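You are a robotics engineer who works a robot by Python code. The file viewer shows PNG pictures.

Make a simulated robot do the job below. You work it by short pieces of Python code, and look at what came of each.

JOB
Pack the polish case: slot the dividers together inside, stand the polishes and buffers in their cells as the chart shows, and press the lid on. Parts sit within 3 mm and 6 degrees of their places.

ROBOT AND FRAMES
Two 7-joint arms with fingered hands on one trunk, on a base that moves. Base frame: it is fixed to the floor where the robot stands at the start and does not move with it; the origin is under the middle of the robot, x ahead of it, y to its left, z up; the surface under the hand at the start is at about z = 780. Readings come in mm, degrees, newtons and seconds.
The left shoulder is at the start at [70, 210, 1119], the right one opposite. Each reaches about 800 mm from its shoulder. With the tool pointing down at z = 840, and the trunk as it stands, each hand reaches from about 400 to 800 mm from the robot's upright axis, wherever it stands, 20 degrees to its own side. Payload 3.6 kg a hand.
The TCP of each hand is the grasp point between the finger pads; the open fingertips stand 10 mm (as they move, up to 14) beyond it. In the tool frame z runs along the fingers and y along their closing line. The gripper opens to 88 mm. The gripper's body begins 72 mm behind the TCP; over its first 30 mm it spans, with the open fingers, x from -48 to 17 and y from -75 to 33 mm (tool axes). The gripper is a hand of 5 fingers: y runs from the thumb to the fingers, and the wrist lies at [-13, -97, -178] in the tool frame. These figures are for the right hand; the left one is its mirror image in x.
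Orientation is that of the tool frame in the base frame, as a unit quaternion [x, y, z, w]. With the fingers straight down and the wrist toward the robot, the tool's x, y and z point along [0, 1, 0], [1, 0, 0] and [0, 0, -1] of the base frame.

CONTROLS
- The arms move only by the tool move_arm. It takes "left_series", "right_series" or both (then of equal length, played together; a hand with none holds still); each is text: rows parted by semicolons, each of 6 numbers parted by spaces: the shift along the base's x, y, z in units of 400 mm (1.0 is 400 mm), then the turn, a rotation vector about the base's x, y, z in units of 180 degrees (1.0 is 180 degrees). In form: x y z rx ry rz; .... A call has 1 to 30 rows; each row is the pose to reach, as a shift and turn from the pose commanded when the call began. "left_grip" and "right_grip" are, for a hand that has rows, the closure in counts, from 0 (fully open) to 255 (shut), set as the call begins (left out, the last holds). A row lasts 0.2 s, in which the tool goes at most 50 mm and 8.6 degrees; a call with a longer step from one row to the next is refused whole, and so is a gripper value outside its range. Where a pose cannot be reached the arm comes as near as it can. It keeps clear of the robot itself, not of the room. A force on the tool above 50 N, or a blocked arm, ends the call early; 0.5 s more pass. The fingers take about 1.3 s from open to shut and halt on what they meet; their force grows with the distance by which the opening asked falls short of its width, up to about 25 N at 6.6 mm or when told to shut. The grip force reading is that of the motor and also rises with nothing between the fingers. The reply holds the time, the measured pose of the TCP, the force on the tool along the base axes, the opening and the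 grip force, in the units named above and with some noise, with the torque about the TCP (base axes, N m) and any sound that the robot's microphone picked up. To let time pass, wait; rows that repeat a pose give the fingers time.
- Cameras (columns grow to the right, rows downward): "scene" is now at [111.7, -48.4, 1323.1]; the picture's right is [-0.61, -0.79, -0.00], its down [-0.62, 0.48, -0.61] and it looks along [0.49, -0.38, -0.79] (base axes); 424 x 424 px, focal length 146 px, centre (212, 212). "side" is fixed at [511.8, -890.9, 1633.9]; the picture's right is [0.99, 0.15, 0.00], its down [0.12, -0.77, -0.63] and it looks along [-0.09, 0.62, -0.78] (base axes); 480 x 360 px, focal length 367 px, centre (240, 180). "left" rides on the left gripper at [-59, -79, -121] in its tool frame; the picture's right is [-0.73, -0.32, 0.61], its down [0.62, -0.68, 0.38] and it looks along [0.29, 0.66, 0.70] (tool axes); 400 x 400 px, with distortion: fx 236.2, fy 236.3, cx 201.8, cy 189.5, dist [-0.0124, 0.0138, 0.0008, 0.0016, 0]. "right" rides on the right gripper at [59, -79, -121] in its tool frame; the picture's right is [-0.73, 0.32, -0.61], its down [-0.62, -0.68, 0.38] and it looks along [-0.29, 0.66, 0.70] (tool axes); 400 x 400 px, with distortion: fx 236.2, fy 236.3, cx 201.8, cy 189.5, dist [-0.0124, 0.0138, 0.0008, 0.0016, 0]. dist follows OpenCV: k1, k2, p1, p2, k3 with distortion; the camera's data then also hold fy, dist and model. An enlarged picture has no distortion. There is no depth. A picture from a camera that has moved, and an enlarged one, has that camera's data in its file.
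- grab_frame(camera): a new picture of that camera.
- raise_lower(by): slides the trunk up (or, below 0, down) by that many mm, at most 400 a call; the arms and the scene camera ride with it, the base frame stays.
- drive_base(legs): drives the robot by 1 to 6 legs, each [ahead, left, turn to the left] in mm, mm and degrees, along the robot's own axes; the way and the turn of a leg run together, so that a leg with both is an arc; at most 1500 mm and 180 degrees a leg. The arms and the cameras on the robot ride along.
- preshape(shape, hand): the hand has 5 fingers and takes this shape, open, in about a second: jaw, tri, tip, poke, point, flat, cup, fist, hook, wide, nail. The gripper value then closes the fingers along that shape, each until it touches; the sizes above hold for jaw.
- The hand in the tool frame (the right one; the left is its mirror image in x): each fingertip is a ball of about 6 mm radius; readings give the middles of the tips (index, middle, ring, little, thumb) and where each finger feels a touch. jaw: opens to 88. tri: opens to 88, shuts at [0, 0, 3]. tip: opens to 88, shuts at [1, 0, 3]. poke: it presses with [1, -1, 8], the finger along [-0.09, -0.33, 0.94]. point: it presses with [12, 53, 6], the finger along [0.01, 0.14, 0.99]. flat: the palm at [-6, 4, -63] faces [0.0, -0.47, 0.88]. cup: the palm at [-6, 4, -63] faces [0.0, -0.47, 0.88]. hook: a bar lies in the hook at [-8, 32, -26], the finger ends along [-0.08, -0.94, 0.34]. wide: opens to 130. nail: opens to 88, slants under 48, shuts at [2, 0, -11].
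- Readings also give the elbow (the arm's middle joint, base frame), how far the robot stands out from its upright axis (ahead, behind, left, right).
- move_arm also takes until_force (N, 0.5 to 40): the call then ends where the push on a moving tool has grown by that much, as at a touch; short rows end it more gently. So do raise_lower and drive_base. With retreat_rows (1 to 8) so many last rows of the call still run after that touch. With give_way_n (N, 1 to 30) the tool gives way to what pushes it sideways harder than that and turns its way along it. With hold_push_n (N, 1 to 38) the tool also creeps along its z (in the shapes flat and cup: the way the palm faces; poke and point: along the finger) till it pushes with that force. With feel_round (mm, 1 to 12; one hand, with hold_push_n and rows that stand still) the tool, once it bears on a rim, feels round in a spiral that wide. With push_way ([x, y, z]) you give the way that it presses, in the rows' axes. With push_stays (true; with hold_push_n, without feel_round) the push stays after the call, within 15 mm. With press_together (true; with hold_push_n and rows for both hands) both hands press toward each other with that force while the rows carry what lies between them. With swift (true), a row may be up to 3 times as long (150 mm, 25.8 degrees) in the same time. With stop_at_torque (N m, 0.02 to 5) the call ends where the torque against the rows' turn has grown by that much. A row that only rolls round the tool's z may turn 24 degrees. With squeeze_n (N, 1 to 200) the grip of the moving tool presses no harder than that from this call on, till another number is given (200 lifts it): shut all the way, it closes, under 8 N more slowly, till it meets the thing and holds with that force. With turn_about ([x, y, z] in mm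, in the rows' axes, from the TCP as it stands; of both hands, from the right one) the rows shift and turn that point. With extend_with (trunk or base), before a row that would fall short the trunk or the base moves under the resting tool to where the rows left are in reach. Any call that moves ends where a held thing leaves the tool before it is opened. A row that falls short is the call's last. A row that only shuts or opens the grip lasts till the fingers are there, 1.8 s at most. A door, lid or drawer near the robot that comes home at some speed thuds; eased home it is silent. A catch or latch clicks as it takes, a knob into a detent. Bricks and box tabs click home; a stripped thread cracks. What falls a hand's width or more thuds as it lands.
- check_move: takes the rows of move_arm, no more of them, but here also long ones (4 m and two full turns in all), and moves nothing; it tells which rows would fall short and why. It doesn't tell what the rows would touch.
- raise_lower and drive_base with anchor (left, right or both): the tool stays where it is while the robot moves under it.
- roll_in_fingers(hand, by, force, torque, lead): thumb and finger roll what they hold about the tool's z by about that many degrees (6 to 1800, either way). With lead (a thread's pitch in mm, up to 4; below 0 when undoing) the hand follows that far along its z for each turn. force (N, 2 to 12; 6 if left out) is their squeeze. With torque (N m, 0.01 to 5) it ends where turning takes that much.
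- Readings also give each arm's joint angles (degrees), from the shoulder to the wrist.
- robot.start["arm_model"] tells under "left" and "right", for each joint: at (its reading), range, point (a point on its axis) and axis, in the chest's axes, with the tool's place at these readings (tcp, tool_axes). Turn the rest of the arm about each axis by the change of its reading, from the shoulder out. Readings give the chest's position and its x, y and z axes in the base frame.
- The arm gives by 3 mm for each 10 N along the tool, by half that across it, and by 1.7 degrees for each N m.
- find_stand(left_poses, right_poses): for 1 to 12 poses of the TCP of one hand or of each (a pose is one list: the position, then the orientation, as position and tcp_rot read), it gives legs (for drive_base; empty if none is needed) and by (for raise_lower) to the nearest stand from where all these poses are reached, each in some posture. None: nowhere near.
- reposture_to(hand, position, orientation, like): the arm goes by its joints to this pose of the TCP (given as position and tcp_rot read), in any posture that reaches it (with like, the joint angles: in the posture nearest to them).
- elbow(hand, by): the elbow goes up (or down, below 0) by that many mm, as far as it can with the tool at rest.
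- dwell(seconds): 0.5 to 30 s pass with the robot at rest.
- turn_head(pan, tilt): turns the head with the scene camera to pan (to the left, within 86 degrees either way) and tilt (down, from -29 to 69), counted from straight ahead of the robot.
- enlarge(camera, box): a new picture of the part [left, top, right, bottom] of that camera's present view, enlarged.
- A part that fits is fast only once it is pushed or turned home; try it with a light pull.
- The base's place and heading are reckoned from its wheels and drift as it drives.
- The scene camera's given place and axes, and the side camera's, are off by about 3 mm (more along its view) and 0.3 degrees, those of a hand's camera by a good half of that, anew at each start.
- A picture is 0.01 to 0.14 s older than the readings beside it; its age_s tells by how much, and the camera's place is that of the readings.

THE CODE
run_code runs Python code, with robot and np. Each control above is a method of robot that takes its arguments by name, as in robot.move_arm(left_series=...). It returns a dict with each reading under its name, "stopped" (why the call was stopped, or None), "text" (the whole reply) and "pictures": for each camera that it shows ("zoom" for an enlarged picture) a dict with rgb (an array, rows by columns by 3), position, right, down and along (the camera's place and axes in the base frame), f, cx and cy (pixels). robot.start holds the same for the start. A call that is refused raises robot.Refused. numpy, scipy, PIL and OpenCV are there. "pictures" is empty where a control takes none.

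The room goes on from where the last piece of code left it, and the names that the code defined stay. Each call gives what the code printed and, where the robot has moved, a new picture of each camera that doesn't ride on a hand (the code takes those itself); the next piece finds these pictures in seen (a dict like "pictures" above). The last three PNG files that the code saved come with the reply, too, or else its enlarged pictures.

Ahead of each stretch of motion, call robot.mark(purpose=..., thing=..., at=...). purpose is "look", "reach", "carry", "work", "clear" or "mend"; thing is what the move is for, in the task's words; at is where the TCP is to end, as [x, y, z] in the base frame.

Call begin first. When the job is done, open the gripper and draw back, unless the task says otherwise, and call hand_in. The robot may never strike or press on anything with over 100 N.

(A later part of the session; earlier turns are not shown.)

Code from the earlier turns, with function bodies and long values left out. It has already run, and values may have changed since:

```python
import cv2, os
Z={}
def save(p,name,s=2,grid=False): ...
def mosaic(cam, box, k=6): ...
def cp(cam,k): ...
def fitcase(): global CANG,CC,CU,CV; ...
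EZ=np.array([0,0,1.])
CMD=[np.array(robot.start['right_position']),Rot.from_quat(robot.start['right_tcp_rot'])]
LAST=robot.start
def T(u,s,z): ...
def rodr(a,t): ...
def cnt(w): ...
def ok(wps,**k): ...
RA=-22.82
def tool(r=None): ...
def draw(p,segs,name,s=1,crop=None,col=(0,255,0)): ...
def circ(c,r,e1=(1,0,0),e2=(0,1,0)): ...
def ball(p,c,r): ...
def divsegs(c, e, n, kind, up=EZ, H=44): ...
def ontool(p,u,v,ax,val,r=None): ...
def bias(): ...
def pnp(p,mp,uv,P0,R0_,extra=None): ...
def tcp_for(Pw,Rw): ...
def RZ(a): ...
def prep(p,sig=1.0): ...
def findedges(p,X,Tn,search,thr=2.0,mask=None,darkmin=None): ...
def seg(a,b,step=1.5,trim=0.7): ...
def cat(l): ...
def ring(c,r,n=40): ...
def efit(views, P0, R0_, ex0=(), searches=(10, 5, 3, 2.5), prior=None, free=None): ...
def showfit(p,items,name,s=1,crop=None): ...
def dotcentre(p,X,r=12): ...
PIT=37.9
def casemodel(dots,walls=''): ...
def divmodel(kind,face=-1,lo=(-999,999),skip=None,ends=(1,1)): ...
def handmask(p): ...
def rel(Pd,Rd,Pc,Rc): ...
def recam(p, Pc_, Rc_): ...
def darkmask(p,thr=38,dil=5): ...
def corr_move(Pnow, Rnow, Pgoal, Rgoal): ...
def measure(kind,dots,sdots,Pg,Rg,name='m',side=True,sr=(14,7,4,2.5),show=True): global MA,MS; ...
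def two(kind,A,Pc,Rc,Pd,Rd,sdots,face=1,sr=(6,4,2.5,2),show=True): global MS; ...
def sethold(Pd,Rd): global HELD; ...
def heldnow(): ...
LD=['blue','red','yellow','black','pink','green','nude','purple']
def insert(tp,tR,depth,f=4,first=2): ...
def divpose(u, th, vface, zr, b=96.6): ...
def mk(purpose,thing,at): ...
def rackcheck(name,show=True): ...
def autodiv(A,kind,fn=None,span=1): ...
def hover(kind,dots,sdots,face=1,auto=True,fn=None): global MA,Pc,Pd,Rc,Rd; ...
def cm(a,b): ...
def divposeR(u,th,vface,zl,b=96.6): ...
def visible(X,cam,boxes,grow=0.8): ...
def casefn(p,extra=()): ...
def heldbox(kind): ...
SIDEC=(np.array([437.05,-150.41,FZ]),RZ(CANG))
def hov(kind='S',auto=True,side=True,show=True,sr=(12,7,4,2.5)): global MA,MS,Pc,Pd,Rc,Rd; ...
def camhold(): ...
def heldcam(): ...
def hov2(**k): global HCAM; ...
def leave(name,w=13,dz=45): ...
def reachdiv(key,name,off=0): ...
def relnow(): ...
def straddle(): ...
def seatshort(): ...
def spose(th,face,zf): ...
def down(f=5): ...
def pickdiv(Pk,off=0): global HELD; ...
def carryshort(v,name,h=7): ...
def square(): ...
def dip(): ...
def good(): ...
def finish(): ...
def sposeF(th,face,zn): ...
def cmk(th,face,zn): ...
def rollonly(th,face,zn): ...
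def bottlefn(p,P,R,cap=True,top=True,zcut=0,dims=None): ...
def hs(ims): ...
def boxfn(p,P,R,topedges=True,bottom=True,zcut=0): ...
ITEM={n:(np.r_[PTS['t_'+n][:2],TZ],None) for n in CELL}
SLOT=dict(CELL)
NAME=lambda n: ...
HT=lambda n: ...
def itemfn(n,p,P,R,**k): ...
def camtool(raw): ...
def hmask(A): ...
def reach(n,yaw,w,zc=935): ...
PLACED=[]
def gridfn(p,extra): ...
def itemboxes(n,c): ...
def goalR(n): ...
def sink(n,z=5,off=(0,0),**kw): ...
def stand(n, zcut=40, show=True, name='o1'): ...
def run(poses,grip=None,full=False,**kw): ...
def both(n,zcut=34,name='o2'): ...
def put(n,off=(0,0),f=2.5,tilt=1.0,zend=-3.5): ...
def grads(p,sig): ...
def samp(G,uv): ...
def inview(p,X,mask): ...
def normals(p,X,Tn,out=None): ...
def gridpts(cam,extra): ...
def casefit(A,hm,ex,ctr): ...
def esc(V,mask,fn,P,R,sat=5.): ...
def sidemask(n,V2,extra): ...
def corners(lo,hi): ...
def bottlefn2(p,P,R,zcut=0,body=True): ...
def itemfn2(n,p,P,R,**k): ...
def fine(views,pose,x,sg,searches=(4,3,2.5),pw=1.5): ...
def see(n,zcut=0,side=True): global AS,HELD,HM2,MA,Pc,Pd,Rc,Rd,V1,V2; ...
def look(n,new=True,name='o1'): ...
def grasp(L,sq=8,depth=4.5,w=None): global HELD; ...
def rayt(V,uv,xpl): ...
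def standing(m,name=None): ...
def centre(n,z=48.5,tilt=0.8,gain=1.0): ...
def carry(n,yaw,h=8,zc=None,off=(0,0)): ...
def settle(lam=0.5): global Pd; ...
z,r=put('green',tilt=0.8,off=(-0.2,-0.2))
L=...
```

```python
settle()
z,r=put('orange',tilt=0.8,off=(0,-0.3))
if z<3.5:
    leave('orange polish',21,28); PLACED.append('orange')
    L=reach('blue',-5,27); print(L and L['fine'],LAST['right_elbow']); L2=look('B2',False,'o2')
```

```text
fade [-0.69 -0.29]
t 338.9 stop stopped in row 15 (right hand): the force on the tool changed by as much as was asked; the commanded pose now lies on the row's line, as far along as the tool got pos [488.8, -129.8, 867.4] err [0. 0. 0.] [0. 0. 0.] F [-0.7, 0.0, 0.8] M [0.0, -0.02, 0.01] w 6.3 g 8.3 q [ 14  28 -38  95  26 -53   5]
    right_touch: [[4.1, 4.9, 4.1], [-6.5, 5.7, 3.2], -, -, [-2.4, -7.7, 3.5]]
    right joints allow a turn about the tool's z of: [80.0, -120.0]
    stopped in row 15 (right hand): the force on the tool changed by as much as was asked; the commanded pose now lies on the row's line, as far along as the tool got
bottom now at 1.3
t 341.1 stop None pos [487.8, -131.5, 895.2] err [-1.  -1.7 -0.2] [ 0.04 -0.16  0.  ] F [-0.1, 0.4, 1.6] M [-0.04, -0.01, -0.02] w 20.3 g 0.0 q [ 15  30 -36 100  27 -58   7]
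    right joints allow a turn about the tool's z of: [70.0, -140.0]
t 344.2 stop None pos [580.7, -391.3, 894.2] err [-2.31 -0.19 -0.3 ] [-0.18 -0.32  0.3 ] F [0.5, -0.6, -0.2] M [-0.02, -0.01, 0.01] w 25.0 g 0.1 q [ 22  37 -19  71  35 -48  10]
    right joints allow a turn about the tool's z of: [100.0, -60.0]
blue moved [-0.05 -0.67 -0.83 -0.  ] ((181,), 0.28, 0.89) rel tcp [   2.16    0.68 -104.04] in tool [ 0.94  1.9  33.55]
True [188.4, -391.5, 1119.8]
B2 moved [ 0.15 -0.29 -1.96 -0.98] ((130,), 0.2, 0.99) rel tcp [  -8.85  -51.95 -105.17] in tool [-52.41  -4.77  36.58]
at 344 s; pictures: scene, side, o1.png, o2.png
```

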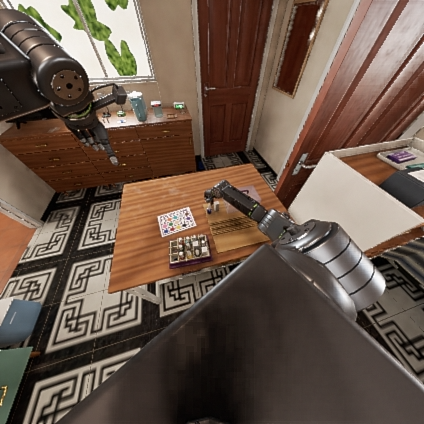

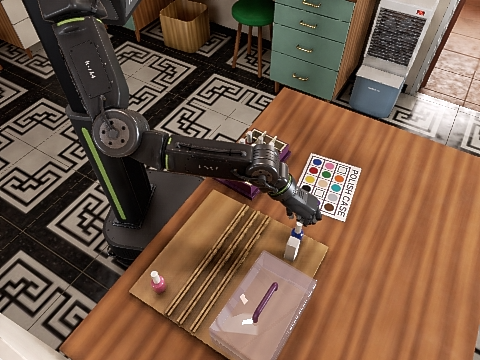

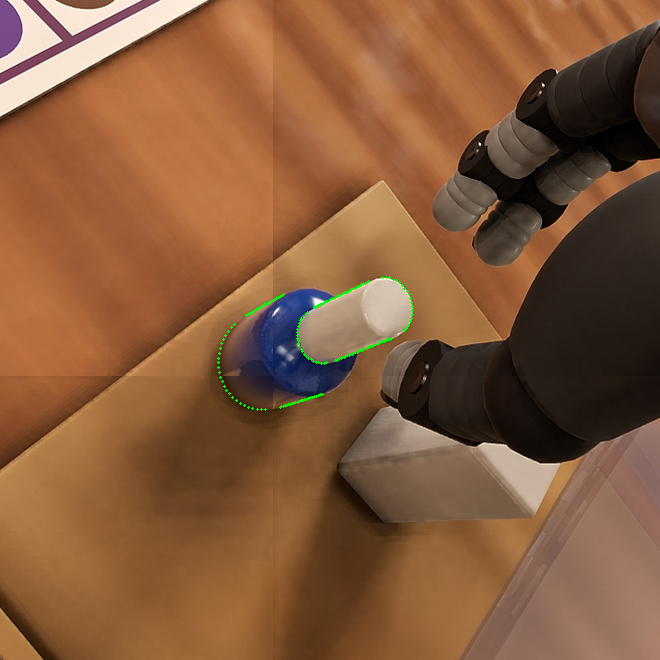

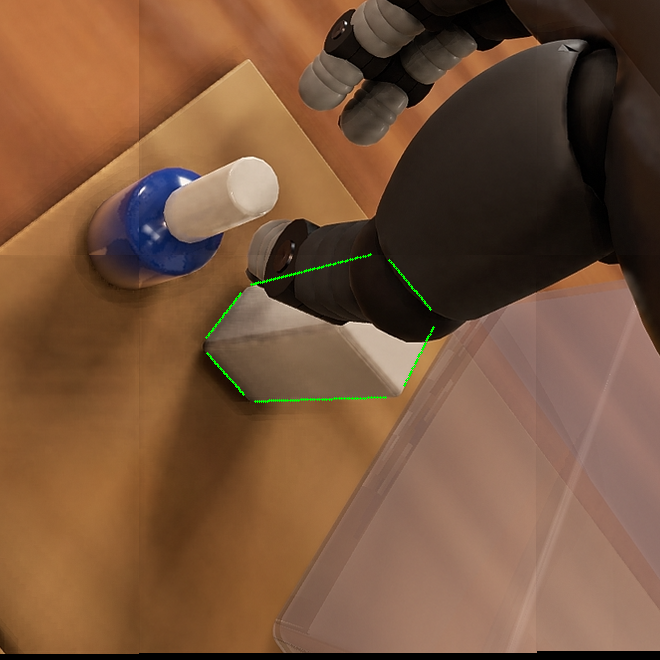

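```python
L['d'][0]-=0.4
if grasp(L):
    r=carry('blue',CANG+78)
    if r: S_=see('blue'); standing('orange'); print(LAST['right_elbow'])
```

```text
t 345.3 stop None pos [582.9, -392.2, 862.4] err [-1.87 -1.77  0.94] [ 0.07 -0.25  0.38] F [0.1, 1.2, -0.2] M [-0.01, 0.0, 0.0] w 25.0 g 0.0 q [ 24  35 -20  63  36 -43   6]
    right joints allow a turn about the tool's z of: [90.0, -50.0]
t 346.9 stop None pos [582.9, -392.2, 862.3] err [-1.87 -1.77  0.84] [ 0.07 -0.25  0.38] F [-0.5, 0.5, -0.8] M [-0.03, 0.02, -0.03] w 7.3 g 6.4 q [ 24  35 -20  63  35 -43   7]
    right_mean force: [0.05, 0.02, -0.13]
    right_touch: [[5.9, 7.9, 3.3], [-3.7, 4.6, 3.1], -, -, [0.8, -5.4, 1.9]]
    right joints allow a turn about the tool's z of: [90.0, -50.0]
[[7.5, 10.9, 4.4], [-7.8, 7.9, 3.2], [-21.3, -4.9, -50.5], [-31.0, -6.0, -54.7], [0.7, -10.2, 1.9]]
three contacts True held [ 0.    0.   72.18]
t 351.0 stop None pos [438.3, -66.0, 919.0] err [-0.82 -2.54 -1.6 ] [-0.21 -0.18  0.41] F [-0.2, -0.2, -0.2] M [-0.02, -0.03, 0.02] w 4.3 g 8.0 q [ 17  30 -43 108  37 -61  -6]
    right_mean force: [0.0, 0.12, -0.87]
    right_touch: [[4.8, 8.1, 3.8], [-4.2, 5.2, 2.8], -, -, [0.1, -6.2, 2.7]]
    right joints allow a turn about the tool's z of: [70.0, -180.0]
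case [ 1.2   0.58  0.24  0.    0.11 -0.02] 0.83 228
hand bottom [ 2.28 -4.09 52.22] grip moved [-1.62  0.15  0.9 ] axis [-1.6   2.91] yaw -11.7 ((124,), 0.36, 0.93)
two  bottom [ 2.3  -4.19 51.8 ] grip moved [-1.36  0.43  0.47] axis [-1.4   3.23] yaw -11.7 ((128, 96), 0.39, 0.86)
held [-1.04 -2.94 71.58] axis in tool [2.15 2.82]
orange stands at [ 1.9 -0.6 -0.2] yaw -0.0 ((100, 108), 0.34, 0.82)
[171.3, -350.7, 1080.1]
at 351 s; pictures: scene, side, o1.png
```

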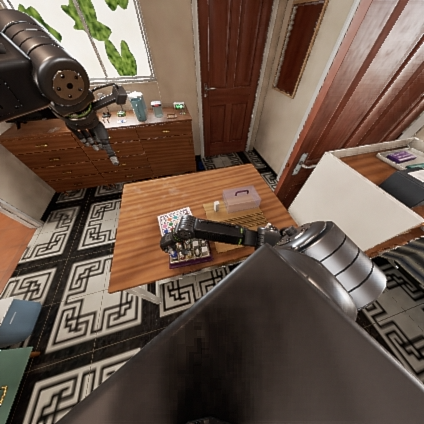

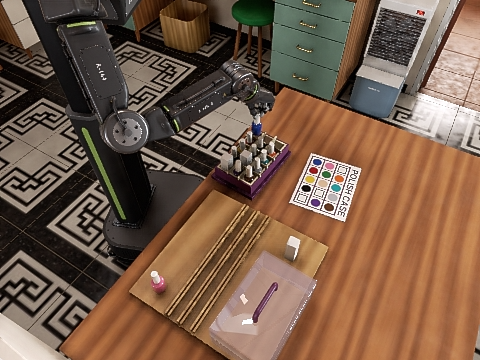

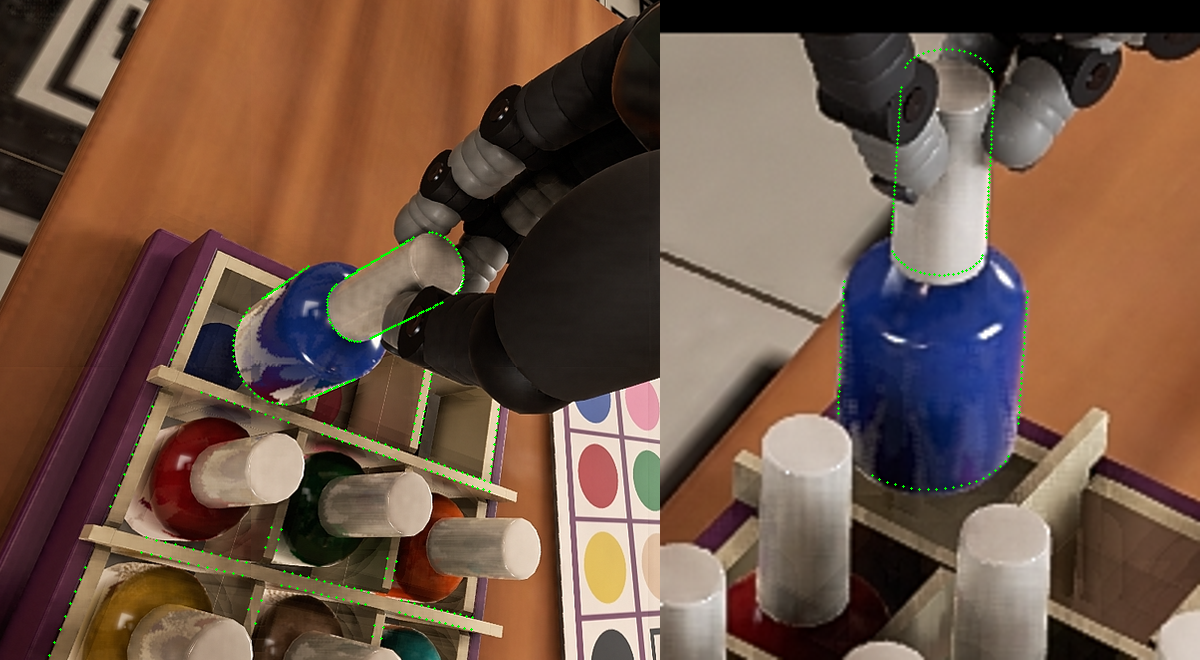

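```python
settle()
z,r=put('blue',tilt=0.95)
if z<3.5:
    leave('blue polish',22,28); PLACED.append('blue')
    L=reach('pink',-25,28); print(L and L['fine'],LAST['right_elbow'])
```

```text
fade [ 0.45 -0.66]
t 354.6 stop stopped in row 15 (right hand): the force on the tool changed by as much as was asked; the commanded pose now lies on the row's line, as far along as the tool got pos [438.6, -63.7, 868.8] err [0. 0. 0.] [0. 0. 0.] F [-0.1, -0.6, 0.1] M [-0.04, 0.02, -0.02] w 5.1 g 8.0 q [ 14  29 -44  98  41 -49 -13]
    right_touch: [[5.9, 7.9, 2.9], [-3.1, 5.5, 4.9], -, -, [0.8, -6.0, 2.9]]
    right joints allow a turn about the tool's z of: [80.0, -180.0]
    stopped in row 15 (right hand): the force on the tool changed by as much as was asked; the commanded pose now lies on the row's line, as far along as the tool got
bottom now at 1.6
t 356.7 stop None pos [437.9, -65.3, 896.1] err [-0.7 -1.6 -0.7] [ 0. -0.  0.] F [0.6, 0.2, -1.0] M [-0.01, -0.05, -0.01] w 23.0 g 0.1 q [ 15  30 -43 103  40 -53 -10]
    right joints allow a turn about the tool's z of: [80.0, -180.0]
t 361.2 stop None pos [269.1, -573.9, 893.1] err [-0.12 -1.91 -1.4 ] [ 0.1   0.06 -0.32] F [0.1, 0.8, -0.4] M [-0.03, 0.03, 0.07] w 27.5 g 0.0 q [-46  40  35  97  50 -37   6]
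    right joints allow a turn about the tool's z of: [200.0, -100.0]
pink moved [-0.16 -0.7  -0.8  -0.  ] ((186,), 0.21, 0.9) rel tcp [   0.46    1.95 -103.4 ] in tool [ 1.92 -0.36 32.9 ]
True [-74.7, -418.7, 1168.4]
at 361 s; pictures: scene, side, o1.png
```

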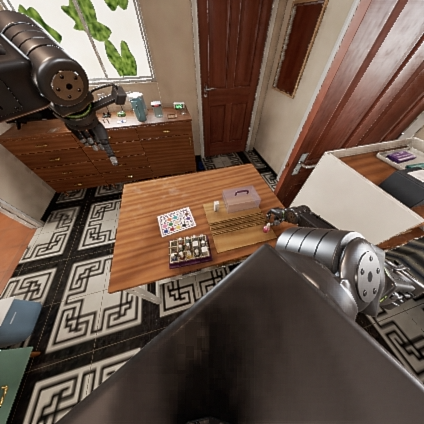

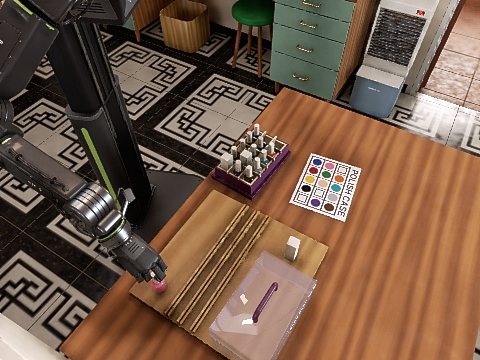

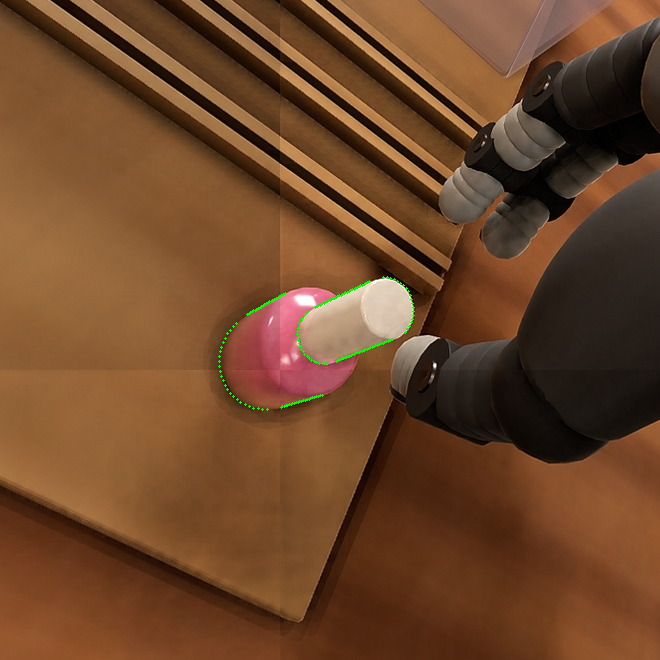

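```python
if grasp(L):
    r=carry('pink',CANG+70)
    if r: S_=see('pink'); standing('blue'); print(LAST['right_elbow'])
```

```text
t 362.3 stop None pos [271.1, -572.6, 861.2] err [ 1.43 -2.56 -0.9 ] [ 0.06 -0.1  -0.32] F [-0.9, 0.4, 0.3] M [-0.01, -0.01, 0.01] w 27.5 g 0.0 q [-42  40  30  92  49 -34   5]
    right joints allow a turn about the tool's z of: [190.0, -10.0]
t 363.9 stop None pos [271.1, -572.6, 861.2] err [ 1.43 -2.56 -0.9 ] [ 0.06 -0.1  -0.32] F [0.1, -0.4, 0.9] M [-0.02, 0.01, -0.01] w 8.4 g 5.7 q [-42  40  30  92  49 -34   5]
    right_mean force: [0.03, 0.1, 0.0]
    right_touch: [[5.1, 5.1, 3.1], [-4.9, 5.5, 4.3], -, -, [0.2, -7.8, 2.0]]
    right joints allow a turn about the tool's z of: [190.0, -10.0]
[[7.1, 7.8, 3.3], [-7.0, 8.3, 3.5], [-21.2, -6.3, -49.1], [-29.8, -7.1, -53.8], [0.6, -13.6, 2.2]]
three contacts True held [ 0.  0. 71.]
t 369.2 stop None pos [471.6, -82.3, 921.0] err [-0.35 -2.47  0.89] [ 0.29  0.05 -0.23] F [-0.1, -0.7, -0.7] M [0.01, -0.01, -0.04] w 7.4 g 7.8 q [ 16  26 -36 103  34 -63  -5]
    right_mean force: [0.05, -0.04, -0.76]
    right_touch: [[5.3, 4.6, 3.0], [-5.5, 5.2, 4.2], -, -, [-1.3, -9.0, 3.6]]
    right joints allow a turn about the tool's z of: [60.0, -140.0]
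case [-0.21 -0.32  0.25 -0.04  0.02 -0.08] 0.81 269
hand bottom [-2.93  0.14 53.43] grip moved [-0.2  -2.27  0.22] axis [ 2.79 -1.56] yaw -20.2 ((115,), 0.31, 0.97)
two  bottom [-2.83  0.16 52.93] grip moved [ 0.06 -2.04 -0.28] axis [ 2.92 -1.39] yaw -20.2 ((115, 130), 0.38, 0.87)
held [ 2.35 -1.35 71.2 ] axis in tool [-2.51 -0.39]
blue stands at [-0.7  2.   0.6] yaw -0.0 ((113, 91), 0.35, 0.79)
[170.7, -327.3, 1072.0]
at 369 s; pictures: scene, side, o1.png
```

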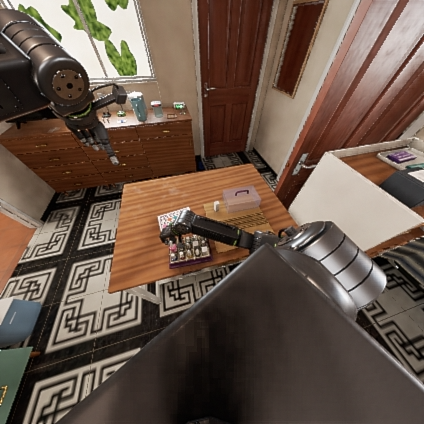

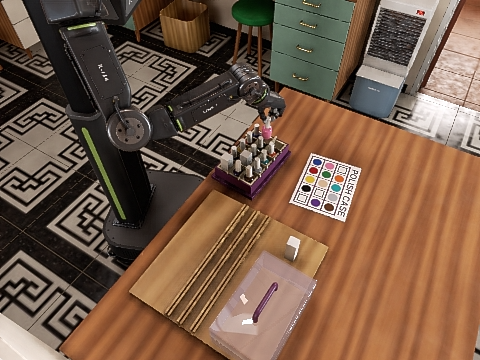

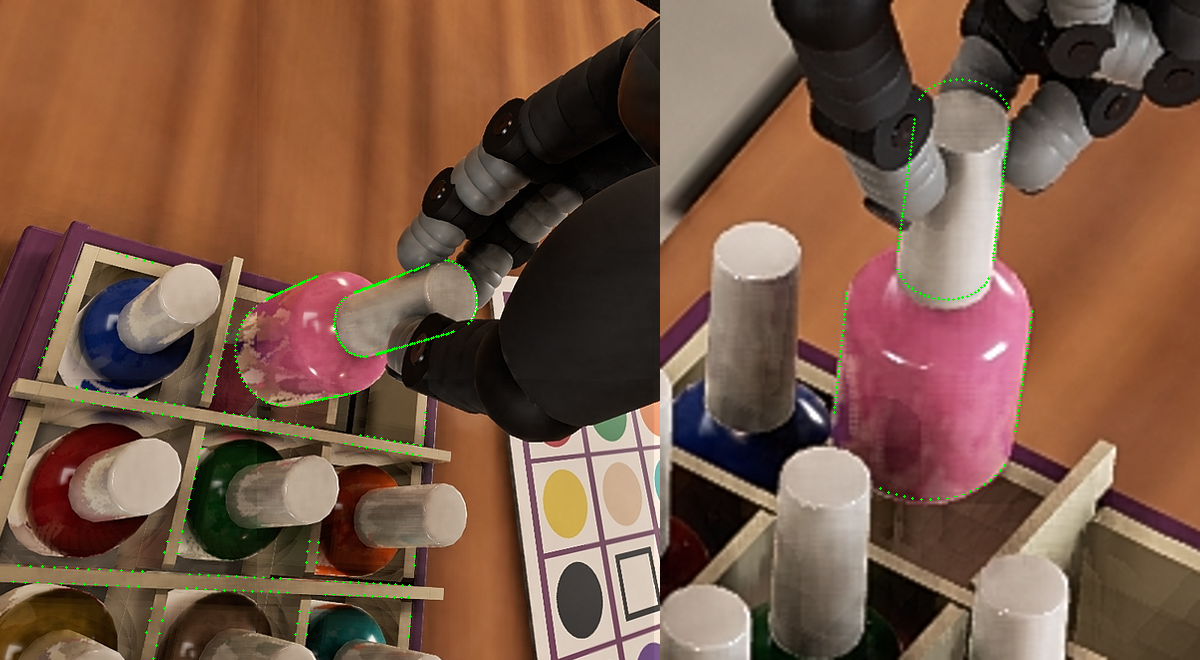

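```python
settle()
z,r=put('pink',tilt=0.85,off=(-0.7,-0.2))
if z<3.5:
    leave('pink polish',21,28); PLACED.append('pink')
    L=reach('B2',RA+4.3,38); print(L and L['fine'],LAST['right_elbow'])
```

```text
fade [-0.28 -0.22]
t 372.6 stop stopped in row 15 (right hand): the force on the tool changed by as much as was asked; the commanded pose now lies on the row's line, as far along as the tool got pos [472.3, -78.7, 868.3] err [0. 0. 0.] [0. 0. 0.] F [0.2, 0.4, -0.1] M [0.03, -0.01, 0.01] w 7.1 g 7.7 q [ 14  23 -38  96  29 -55  -7]
    right_touch: [[4.2, 4.7, 2.5], [-4.7, 4.8, 4.2], -, -, [-0.7, -8.4, 2.7]]
    right joints allow a turn about the tool's z of: [70.0, -130.0]
    stopped in row 15 (right hand): the force on the tool changed by as much as was asked; the commanded pose now lies on the row's line, as far along as the tool got
bottom now at 0.2
t 374.7 stop None pos [471.5, -78.2, 896.5] err [-0.8  0.5  0.2] [-0.05 -0.11  0.  ] F [-0.9, 0.0, 0.2] M [-0.01, 0.02, -0.03] w 21.0 g 0.0 q [ 15  24 -38 100  29 -60  -5]
    right joints allow a turn about the tool's z of: [70.0, -150.0]
t 378.1 stop None pos [570.6, -447.6, 889.1] err [-1.21 -3.47 -3.6 ] [0.03 0.16 0.13] F [0.1, 0.1, 0.5] M [-0.02, 0.0, 0.05] w 35.8 g 0.1 q [ 20  35  -9  68  26 -51  17]
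    right joints allow a turn about the tool's z of: [90.0, -60.0]
B2 moved [ 0.71  0.91 -3.26 -1.55] ((205,), 0.28, 1.0) rel tcp [   1.59    4.02 -101.86] in tool [ 4.34  0.34 33.16]
True [184.9, -381.2, 1110.2]
at 378 s; pictures: scene, side, o1.png
```

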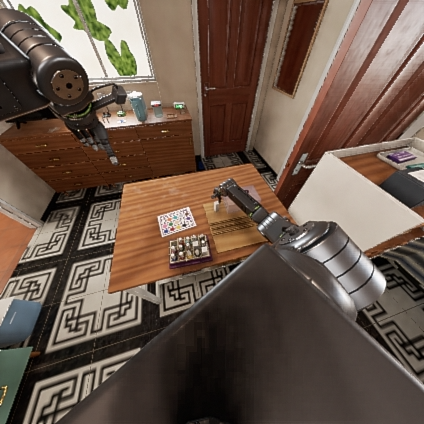

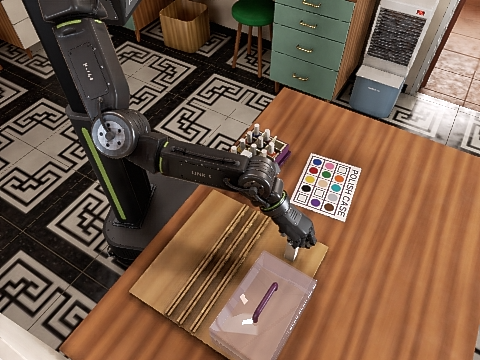

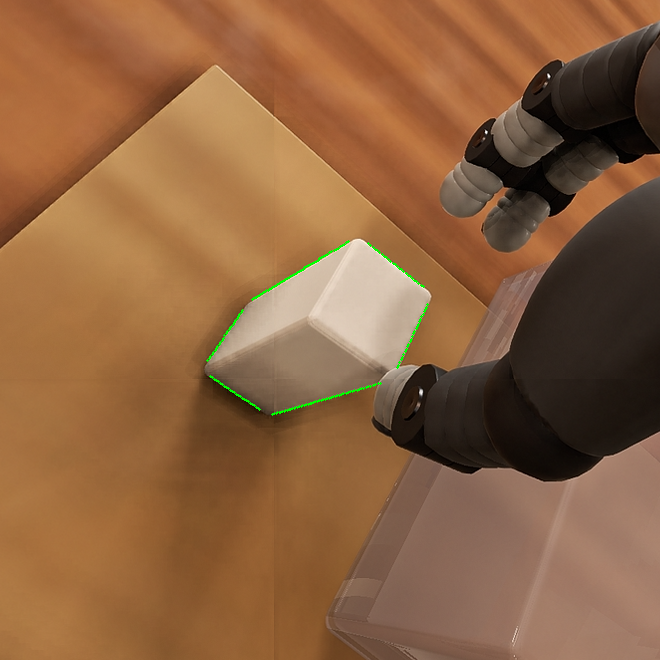

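```python
Rm=tool()[1]; L['d']=L['d']+Rm@[0.7,-0.7,0]+[0,-1,2.0]; L['P'][2]+=2.6
ITEM['B2']=(ITEM['B2'][0],RA+4.0)
if grasp(L,sq=7,depth=3.5):
    r=carry('B2',CANG+90)
    if r: S_=see('B2'); standing('pink'); standing('orange')
```

```text
t 379.0 stop None pos [572.0, -441.4, 860.7] err [-1.81 -0.9  -2.34] [-0.04  0.25  0.29] F [1.0, 0.2, -0.3] M [0.04, -0.02, 0.0] w 35.8 g 0.1 q [ 22  32 -11  61  25 -46  16]
    right joints allow a turn about the tool's z of: [80.0, -50.0]
t 380.4 stop None pos [571.7, -441.3, 860.6] err [-2.11 -0.8  -2.44] [-0.04  0.25  0.13] F [0.2, -0.3, -0.8] M [0.02, 0.01, 0.0] w 21.9 g 7.1 q [ 22  32 -10  61  24 -46  16]
    right_mean force: [0.02, 0.16, 0.21]
    right_touch: [[7.2, 11.4, 2.5], [-6.6, 12.8, 3.3], -, -, [0.3, -12.7, 3.5]]
    right joints allow a turn about the tool's z of: [80.0, -50.0]
[[7.8, 16.6, 3.0], [-6.8, 16.7, 2.7], [-20.9, -6.0, -49.3], [-29.6, -6.3, -55.2], [0.4, -17.5, 2.6]]
three contacts True held [ 0.   -0.9  70.31]
t 384.5 stop None pos [506.8, -98.4, 918.4] err [-0.26 -2.37 -1.56] [-0.35 -0.09  0.25] F [-0.7, -0.2, -0.2] M [-0.01, 0.03, 0.0] w 21.4 g 7.2 q [ 26  26 -37  89  56 -64 -35]
    right_mean force: [-0.01, -0.23, -0.17]
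    right_touch: [[6.4, 13.3, 2.5], [-8.4, 13.2, 3.3], -, -, [-1.8, -13.5, 3.4]]
    right joints allow a turn about the tool's z of: [90.0, -80.0]
case [-1.18  0.08 -1.22  0.01 -0.02  0.03] 0.76 289
hand bottom [ 4.97  0.66 48.59] grip moved [ 1.96  0.7  -2.3 ] axis [-0.8  -0.61] yaw 1.1 ((114,), 0.2, 0.95)
two  bottom [ 4.09 -0.63 52.31] grip moved [ 1.54 -0.44  1.43] axis [-0.41 -0.48] yaw 1.7 ((98, 135), 0.26, 0.94)
held [-2.28 -0.22 68.86] axis in tool [ 0.52 -1.22]
pink stands at [ 0.5  0.1 -0.4] yaw -0.0 ((115, 99), 0.37, 0.86)
orange stands at [ 2.  -0.7 -0.8] yaw 0.0 ((114, 109), 0.29, 0.95)
at 385 s; pictures: scene, side, o1.png
```

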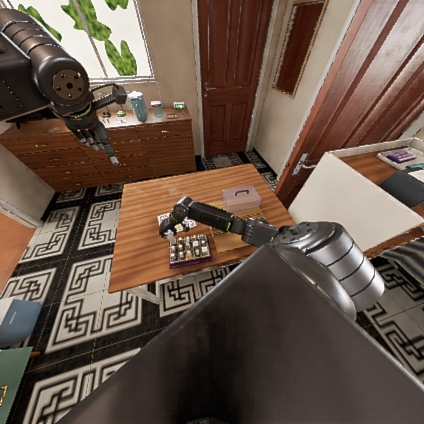

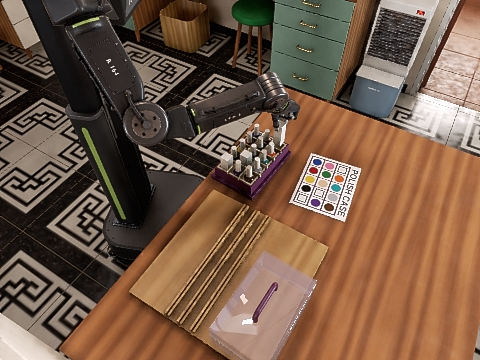

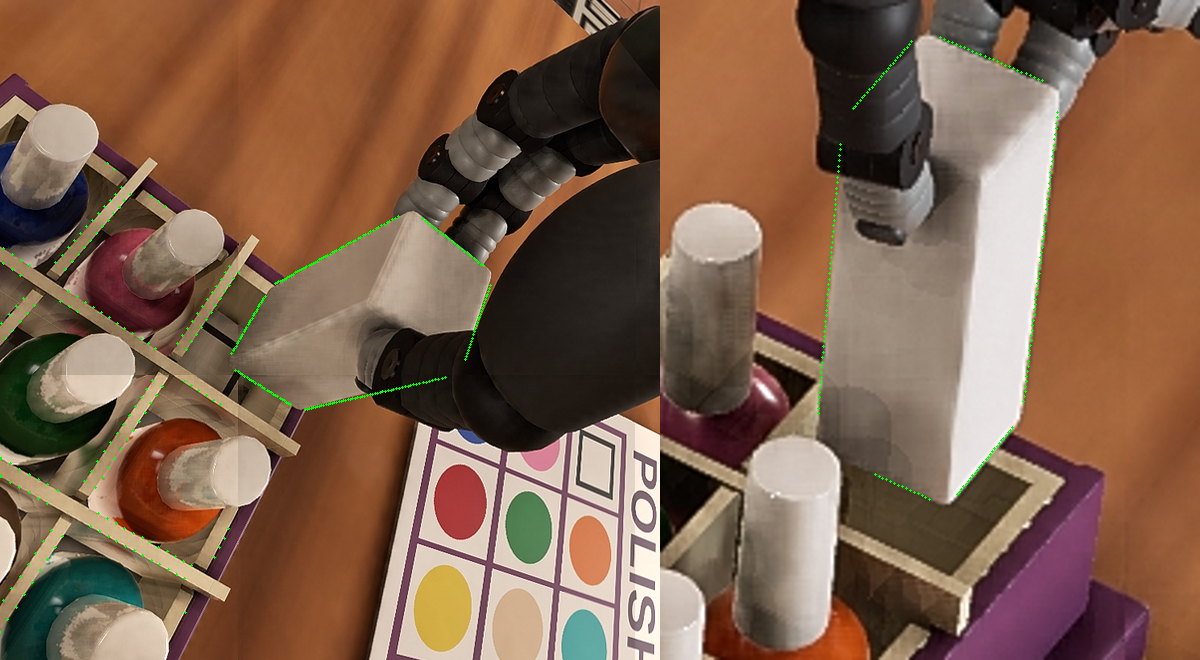

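```python
settle()
r=sink('B2',6,off=(0.5,0.2)); S_=see('B2',zcut=25)
```

```text
fade [ 0.51 -0.54]
t 386.6 stop None pos [505.6, -95.1, 872.8] err [-0.3  -1.15 -0.82] [-0.53 -0.34  0.19] F [-0.4, 0.1, -0.1] M [0.02, 0.02, -0.03] w 21.6 g 7.4 q [ 25  24 -38  82  54 -58 -38]
    right_touch: [[6.9, 13.6, 3.9], [-7.7, 13.3, 3.1], -, -, [-0.4, -12.6, 2.4]]
    right joints allow a turn about the tool's z of: [100.0, -70.0]
case [-1.03 -0.9   0.24 -0.06  0.09  0.09] 0.74 254
hand bottom [ 1.43 -0.33  7.79] grip moved [-0.39 -0.01 -0.  ] axis [-0.1   0.71] yaw 0.2 ((33,), 0.09, 0.97)
two  bottom [1.77 0.38 6.82] grip moved [-0.05  0.54 -0.97] axis [-0.11  0.57] yaw -0.1 ((35, 42), 0.12, 0.94)
held [-1.92 -0.41 69.84] axis in tool [ 0.27 -0.57]
at 387 s; pictures: scene, side, o1.png
```

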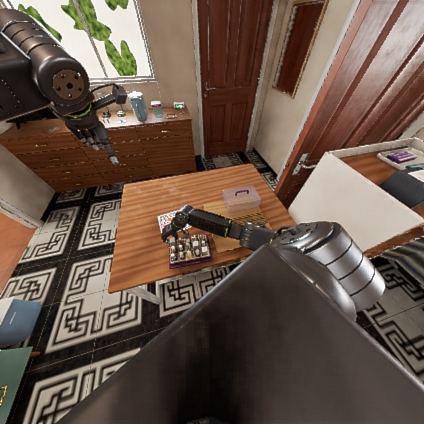

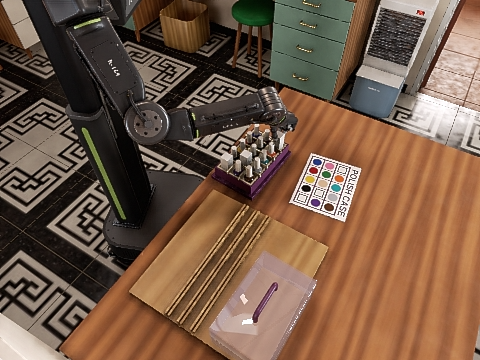

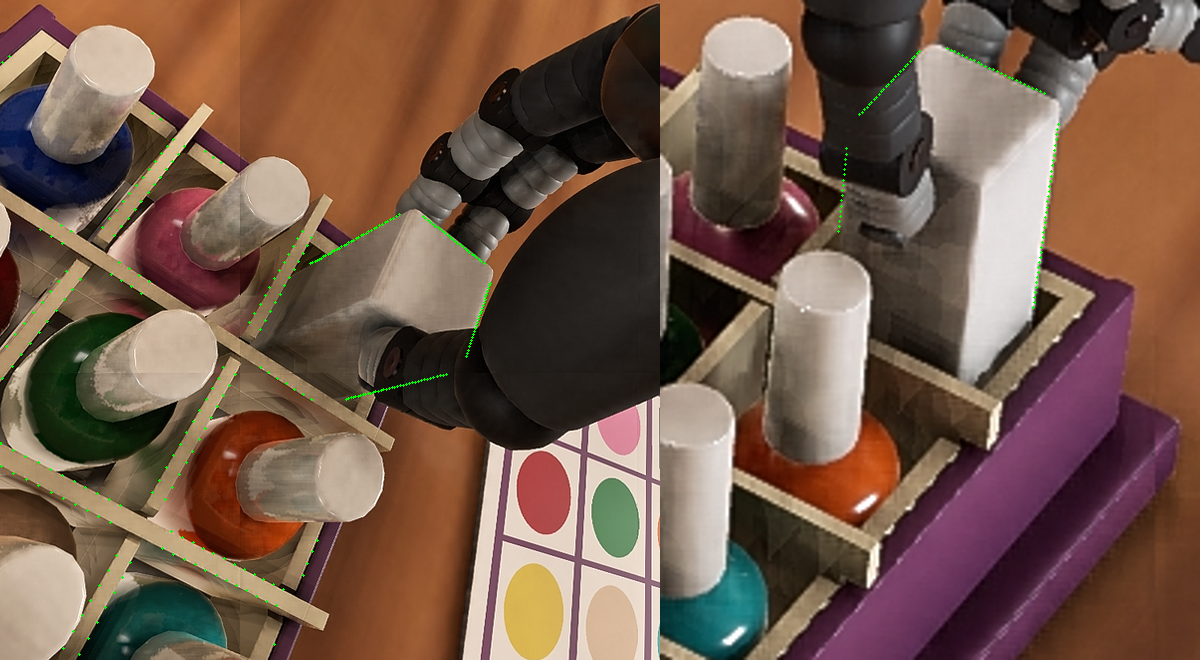

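```python
p=CMD[0]-CU*1.6+CV*0.2; z0=tool()[0][2]
r=run([(p-EZ*d,CMD[1]) for d in(2,4.5,7,9,11)],until_force=2.0); dz=z0-r['right_position'][2]; print('sank',dz)
S_=see('B2',zcut=25)
```

```text
t 388.2 stop stopped in row 5 (right hand): the force on the tool changed by as much as was asked; the commanded pose now lies on the row's line, as far along as the tool got pos [505.0, -95.0, 865.8] err [0. 0. 0.] [0. 0. 0.] F [0.7, -0.3, 1.2] M [0.03, 0.03, 0.02] w 22.0 g 7.2 q [ 24  23 -39  81  54 -58 -39]
    right_touch: [[7.8, 13.2, 3.0], [-7.4, 13.4, 3.4], -, -, [-0.4, -13.4, 3.0]]
    right joints allow a turn about the tool's z of: [90.0, -70.0]
    stopped in row 5 (right hand): the force on the tool changed by as much as was asked; the commanded pose now lies on the row's line, as far along as the tool got
sank 7.0
case [ 0.35 -0.3  -0.38 -0.04  0.08 -0.02] 0.76 228
hand bottom [ 0.94  3.72 -0.4 ] grip moved [0.06 0.54 0.03] axis [-0.95 -1.18] yaw -0.2 ((27,), 0.15, 1.0)
two  bottom [-1.47  2.14 -0.36] grip moved [ 0.06 -0.04  0.07] axis [ 1.12 -0.32] yaw -0.0 ((29, 43), 0.18, 0.83)
held [-0.53  0.59 69.73] axis in tool [-0.98 -1.46]
at 388 s; pictures: scene, side, o1.png
```

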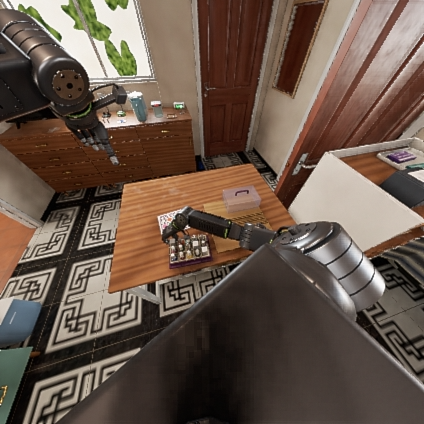

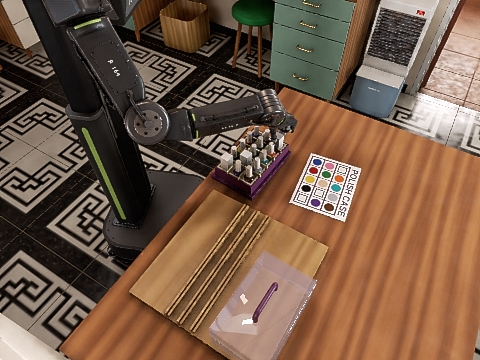

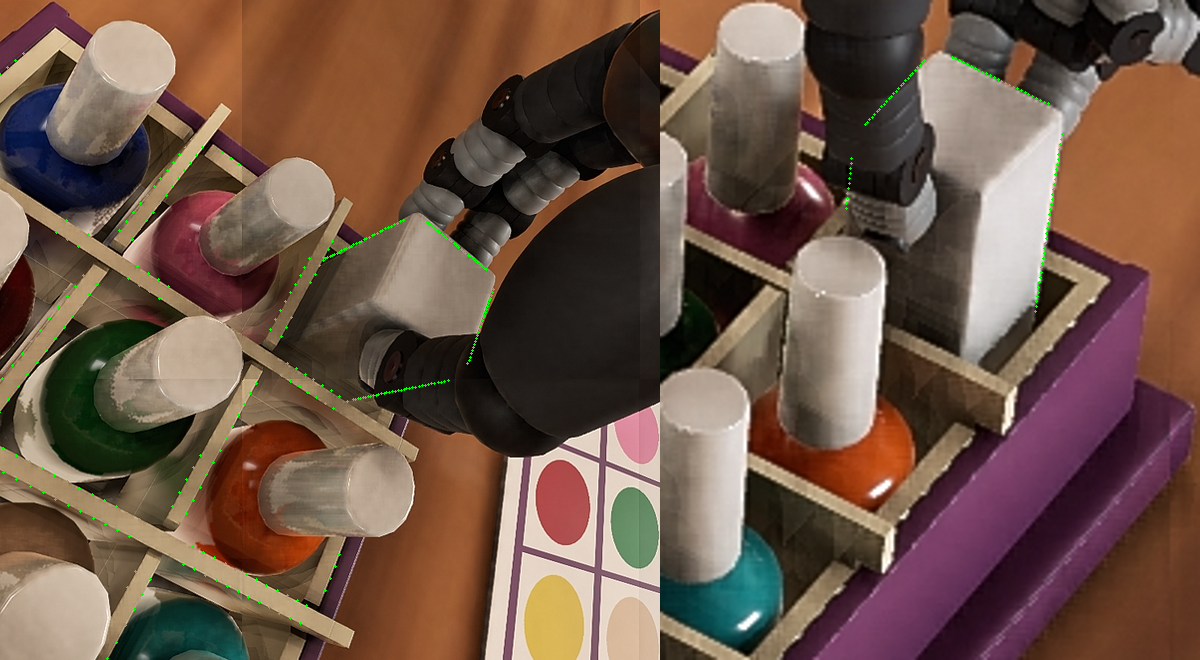

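```python
standing('B2','o1'); _=stand('B2',zcut=40,name='o2'); standing('pink'); standing('orange'); standing('green')
```

```text
B2 stands at [-0.5  1.7 -0.2] yaw -0.4 ((23, 40), 0.2, 0.98)
numpy/_core/fromnumeric.py:3860: RuntimeWarning: Mean of empty slice.
  return _methods._mean(a, axis=axis, dtype=dtype,
numpy/_core/_methods.py:144: RuntimeWarning: invalid value encountered in scalar divide
  ret = ret.dtype.type(ret / rcount)
code27:39: RuntimeWarning: Mean of empty slice.
  P,R=pose(x); return P,R,x,(len(s.fun),round(float(np.median(np.abs(s.fun))),2),round(float((np.abs(s.fun)<1).mean()),2))
B2 side: off [-1.02  1.59] yaw -7.5 (33, 0.15, 1.0)
pink stands at [ 0.5  0.2 -0.3] yaw -0.0 ((116, 79), 0.38, 0.79)
orange stands at [ 2.  -0.6 -0.4] yaw -0.0 ((111, 85), 0.36, 0.86)
green stands at [0.6 1.4 0.3] yaw -0.0 ((116, 68), 0.43, 0.83)
at 388 s; pictures: o1.png, o2.png
```

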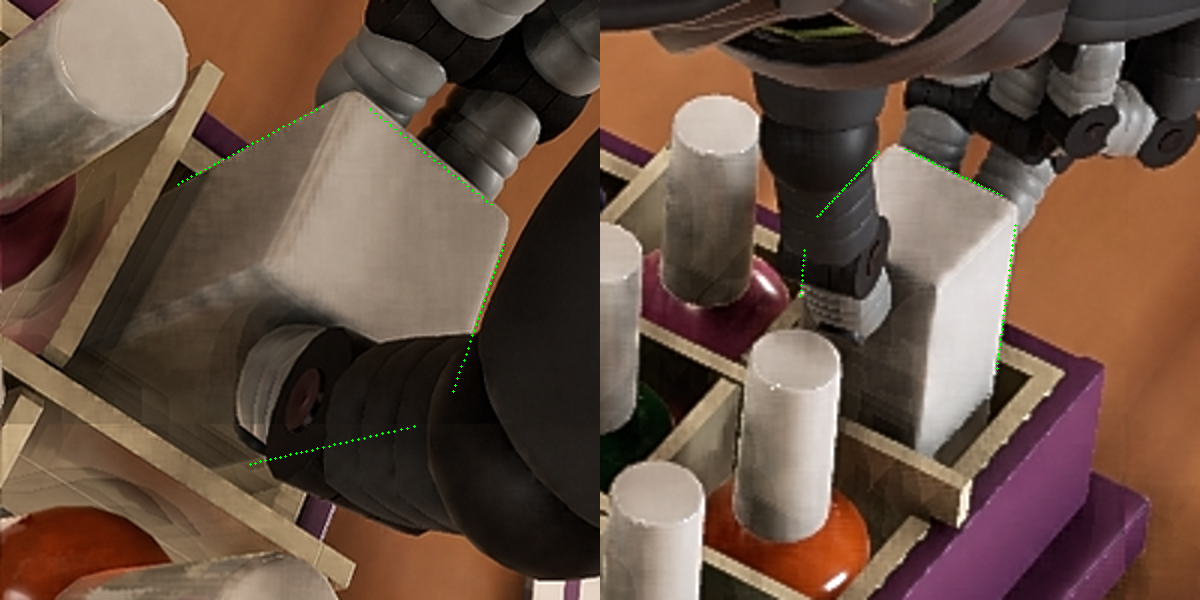

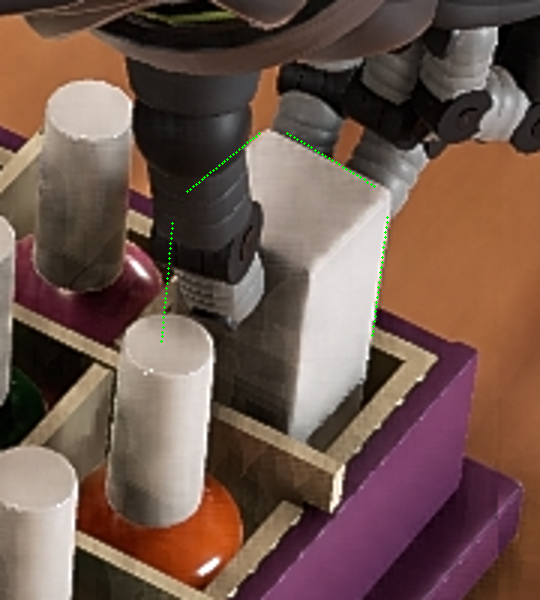

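```python
leave('buffer',31,45); PLACED.append('B2')
S_=None
Z['m']=mosaic('right',[0,0,400,400],k=3); MA=A=cp('right','m'); HM2=hmask(A)
pb=sum([itemboxes(m,np.array([SLOT[m][0]*PIT,SLOT[m][1]*PIT,0])) for m in PLACED],[])
Pc,Rc,x,s,GX=casefit(A,HM2,pb,np.array([PIT,2*PIT,44])); print(x,s)
V1=recam(A,Pc,Rc); Z['ms']=mosaic('side',[210,110,300,205]); AS=cp('side','ms'); V2=recam(AS,SIDEC[0]+[0.14,0.45,0],SIDEC[1])
standing('B2','o1')
Z['ls']=mosaic('side',[195,240,335,360]); save(Z['ls']['rgb'],'o2',1)
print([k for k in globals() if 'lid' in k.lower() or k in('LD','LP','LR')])
```

```text
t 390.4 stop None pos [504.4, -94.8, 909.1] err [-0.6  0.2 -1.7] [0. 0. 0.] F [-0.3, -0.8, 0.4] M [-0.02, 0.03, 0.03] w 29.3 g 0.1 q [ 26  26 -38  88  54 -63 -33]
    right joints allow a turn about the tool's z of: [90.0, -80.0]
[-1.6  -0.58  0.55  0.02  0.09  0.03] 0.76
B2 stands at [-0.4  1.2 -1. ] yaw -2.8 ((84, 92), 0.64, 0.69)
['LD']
at 390 s; pictures: scene, side, o1.png, o2.png
```

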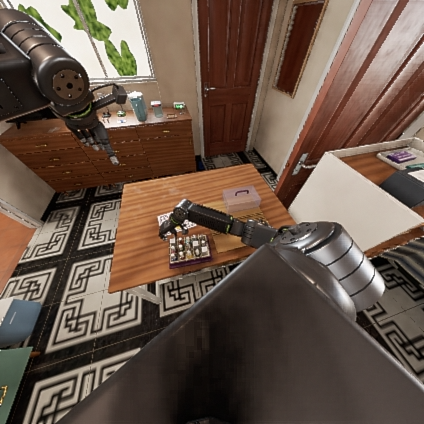

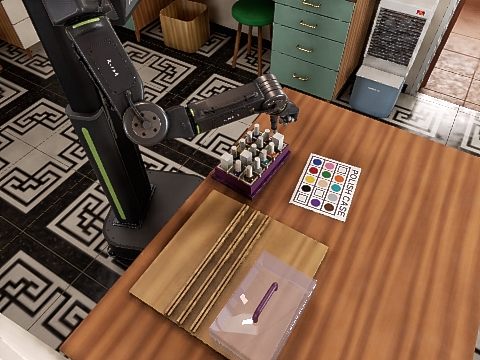

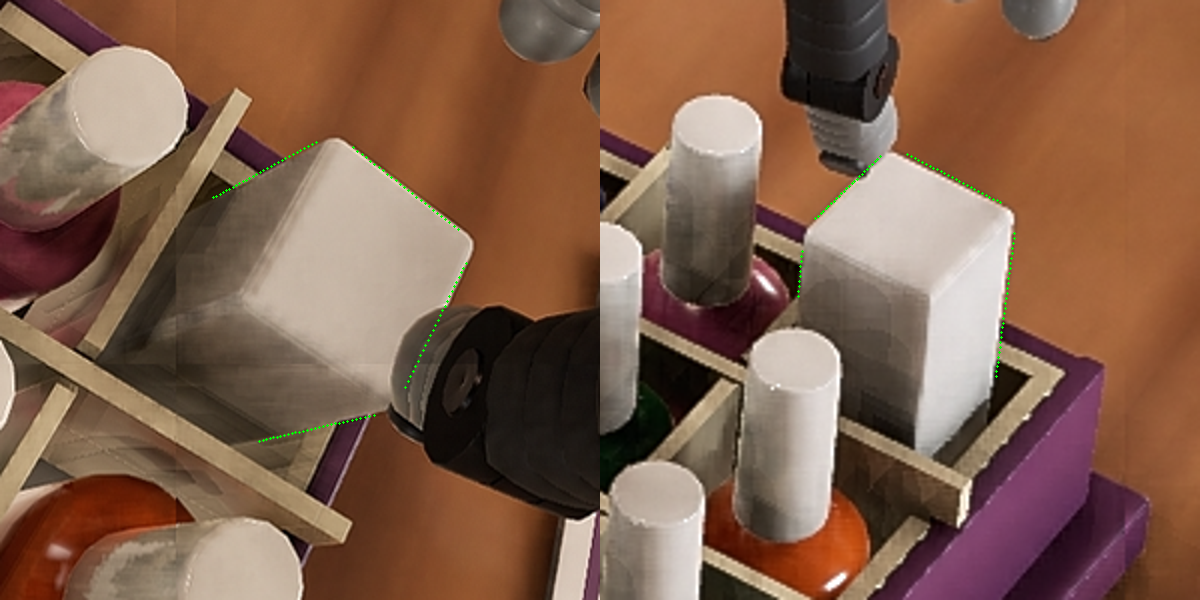

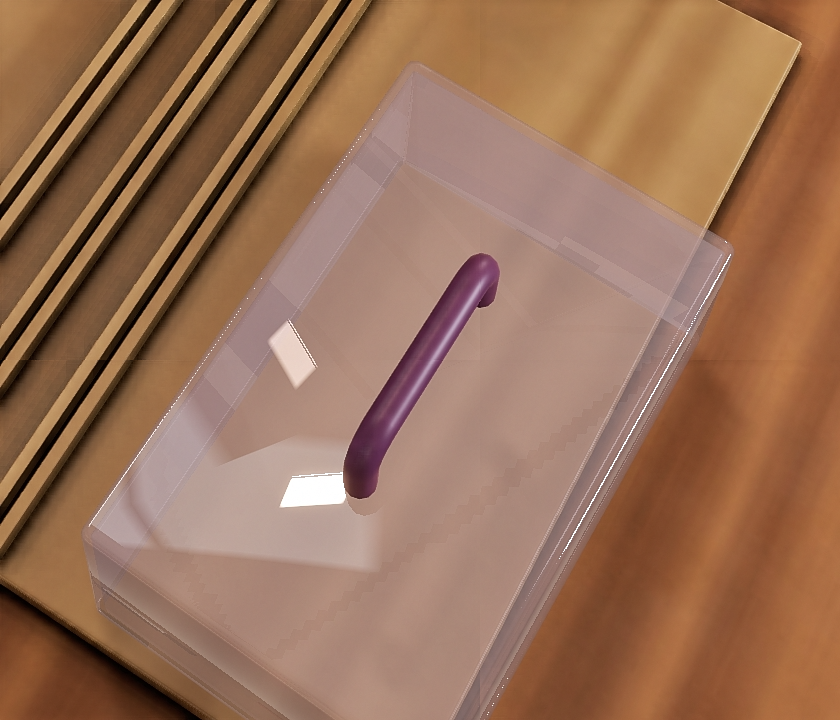

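```python
print(LD); print(T(153,236,904.3))
Z['cs']=mosaic('side',[205,110,370,230]); save(Z['cs']['rgb'],'o1',1)
def enh(rgb,clip=4):
    lab=cv2.cvtColor(rgb,cv2.COLOR_RGB2LAB); lab[...,0]=cv2.createCLAHE(clip,(6,6)).apply(lab[...,0]); return cv2.cvtColor(lab,cv2.COLOR_LAB2RGB)
a=enh(Z['ls']['rgb']); save(hs([cv2.resize(a[40:340,350:750],None,fx=2,fy=2,interpolation=cv2.INTER_CUBIC),cv2.resize(a[420:720,60:360],None,fx=2,fy=2,interpolation=cv2.INTER_CUBIC)]),'o2',1)
Z['lc']=mosaic('scene',[210,175,275,225]); save(Z['lc']['rgb'],'o3',2)
```

```text
['blue', 'red', 'yellow', 'black', 'pink', 'green', 'nude', 'purple']
[ 521.12 -606.03  904.3 ]
at 390 s; pictures: o1.png, o2.png, o3.png
```

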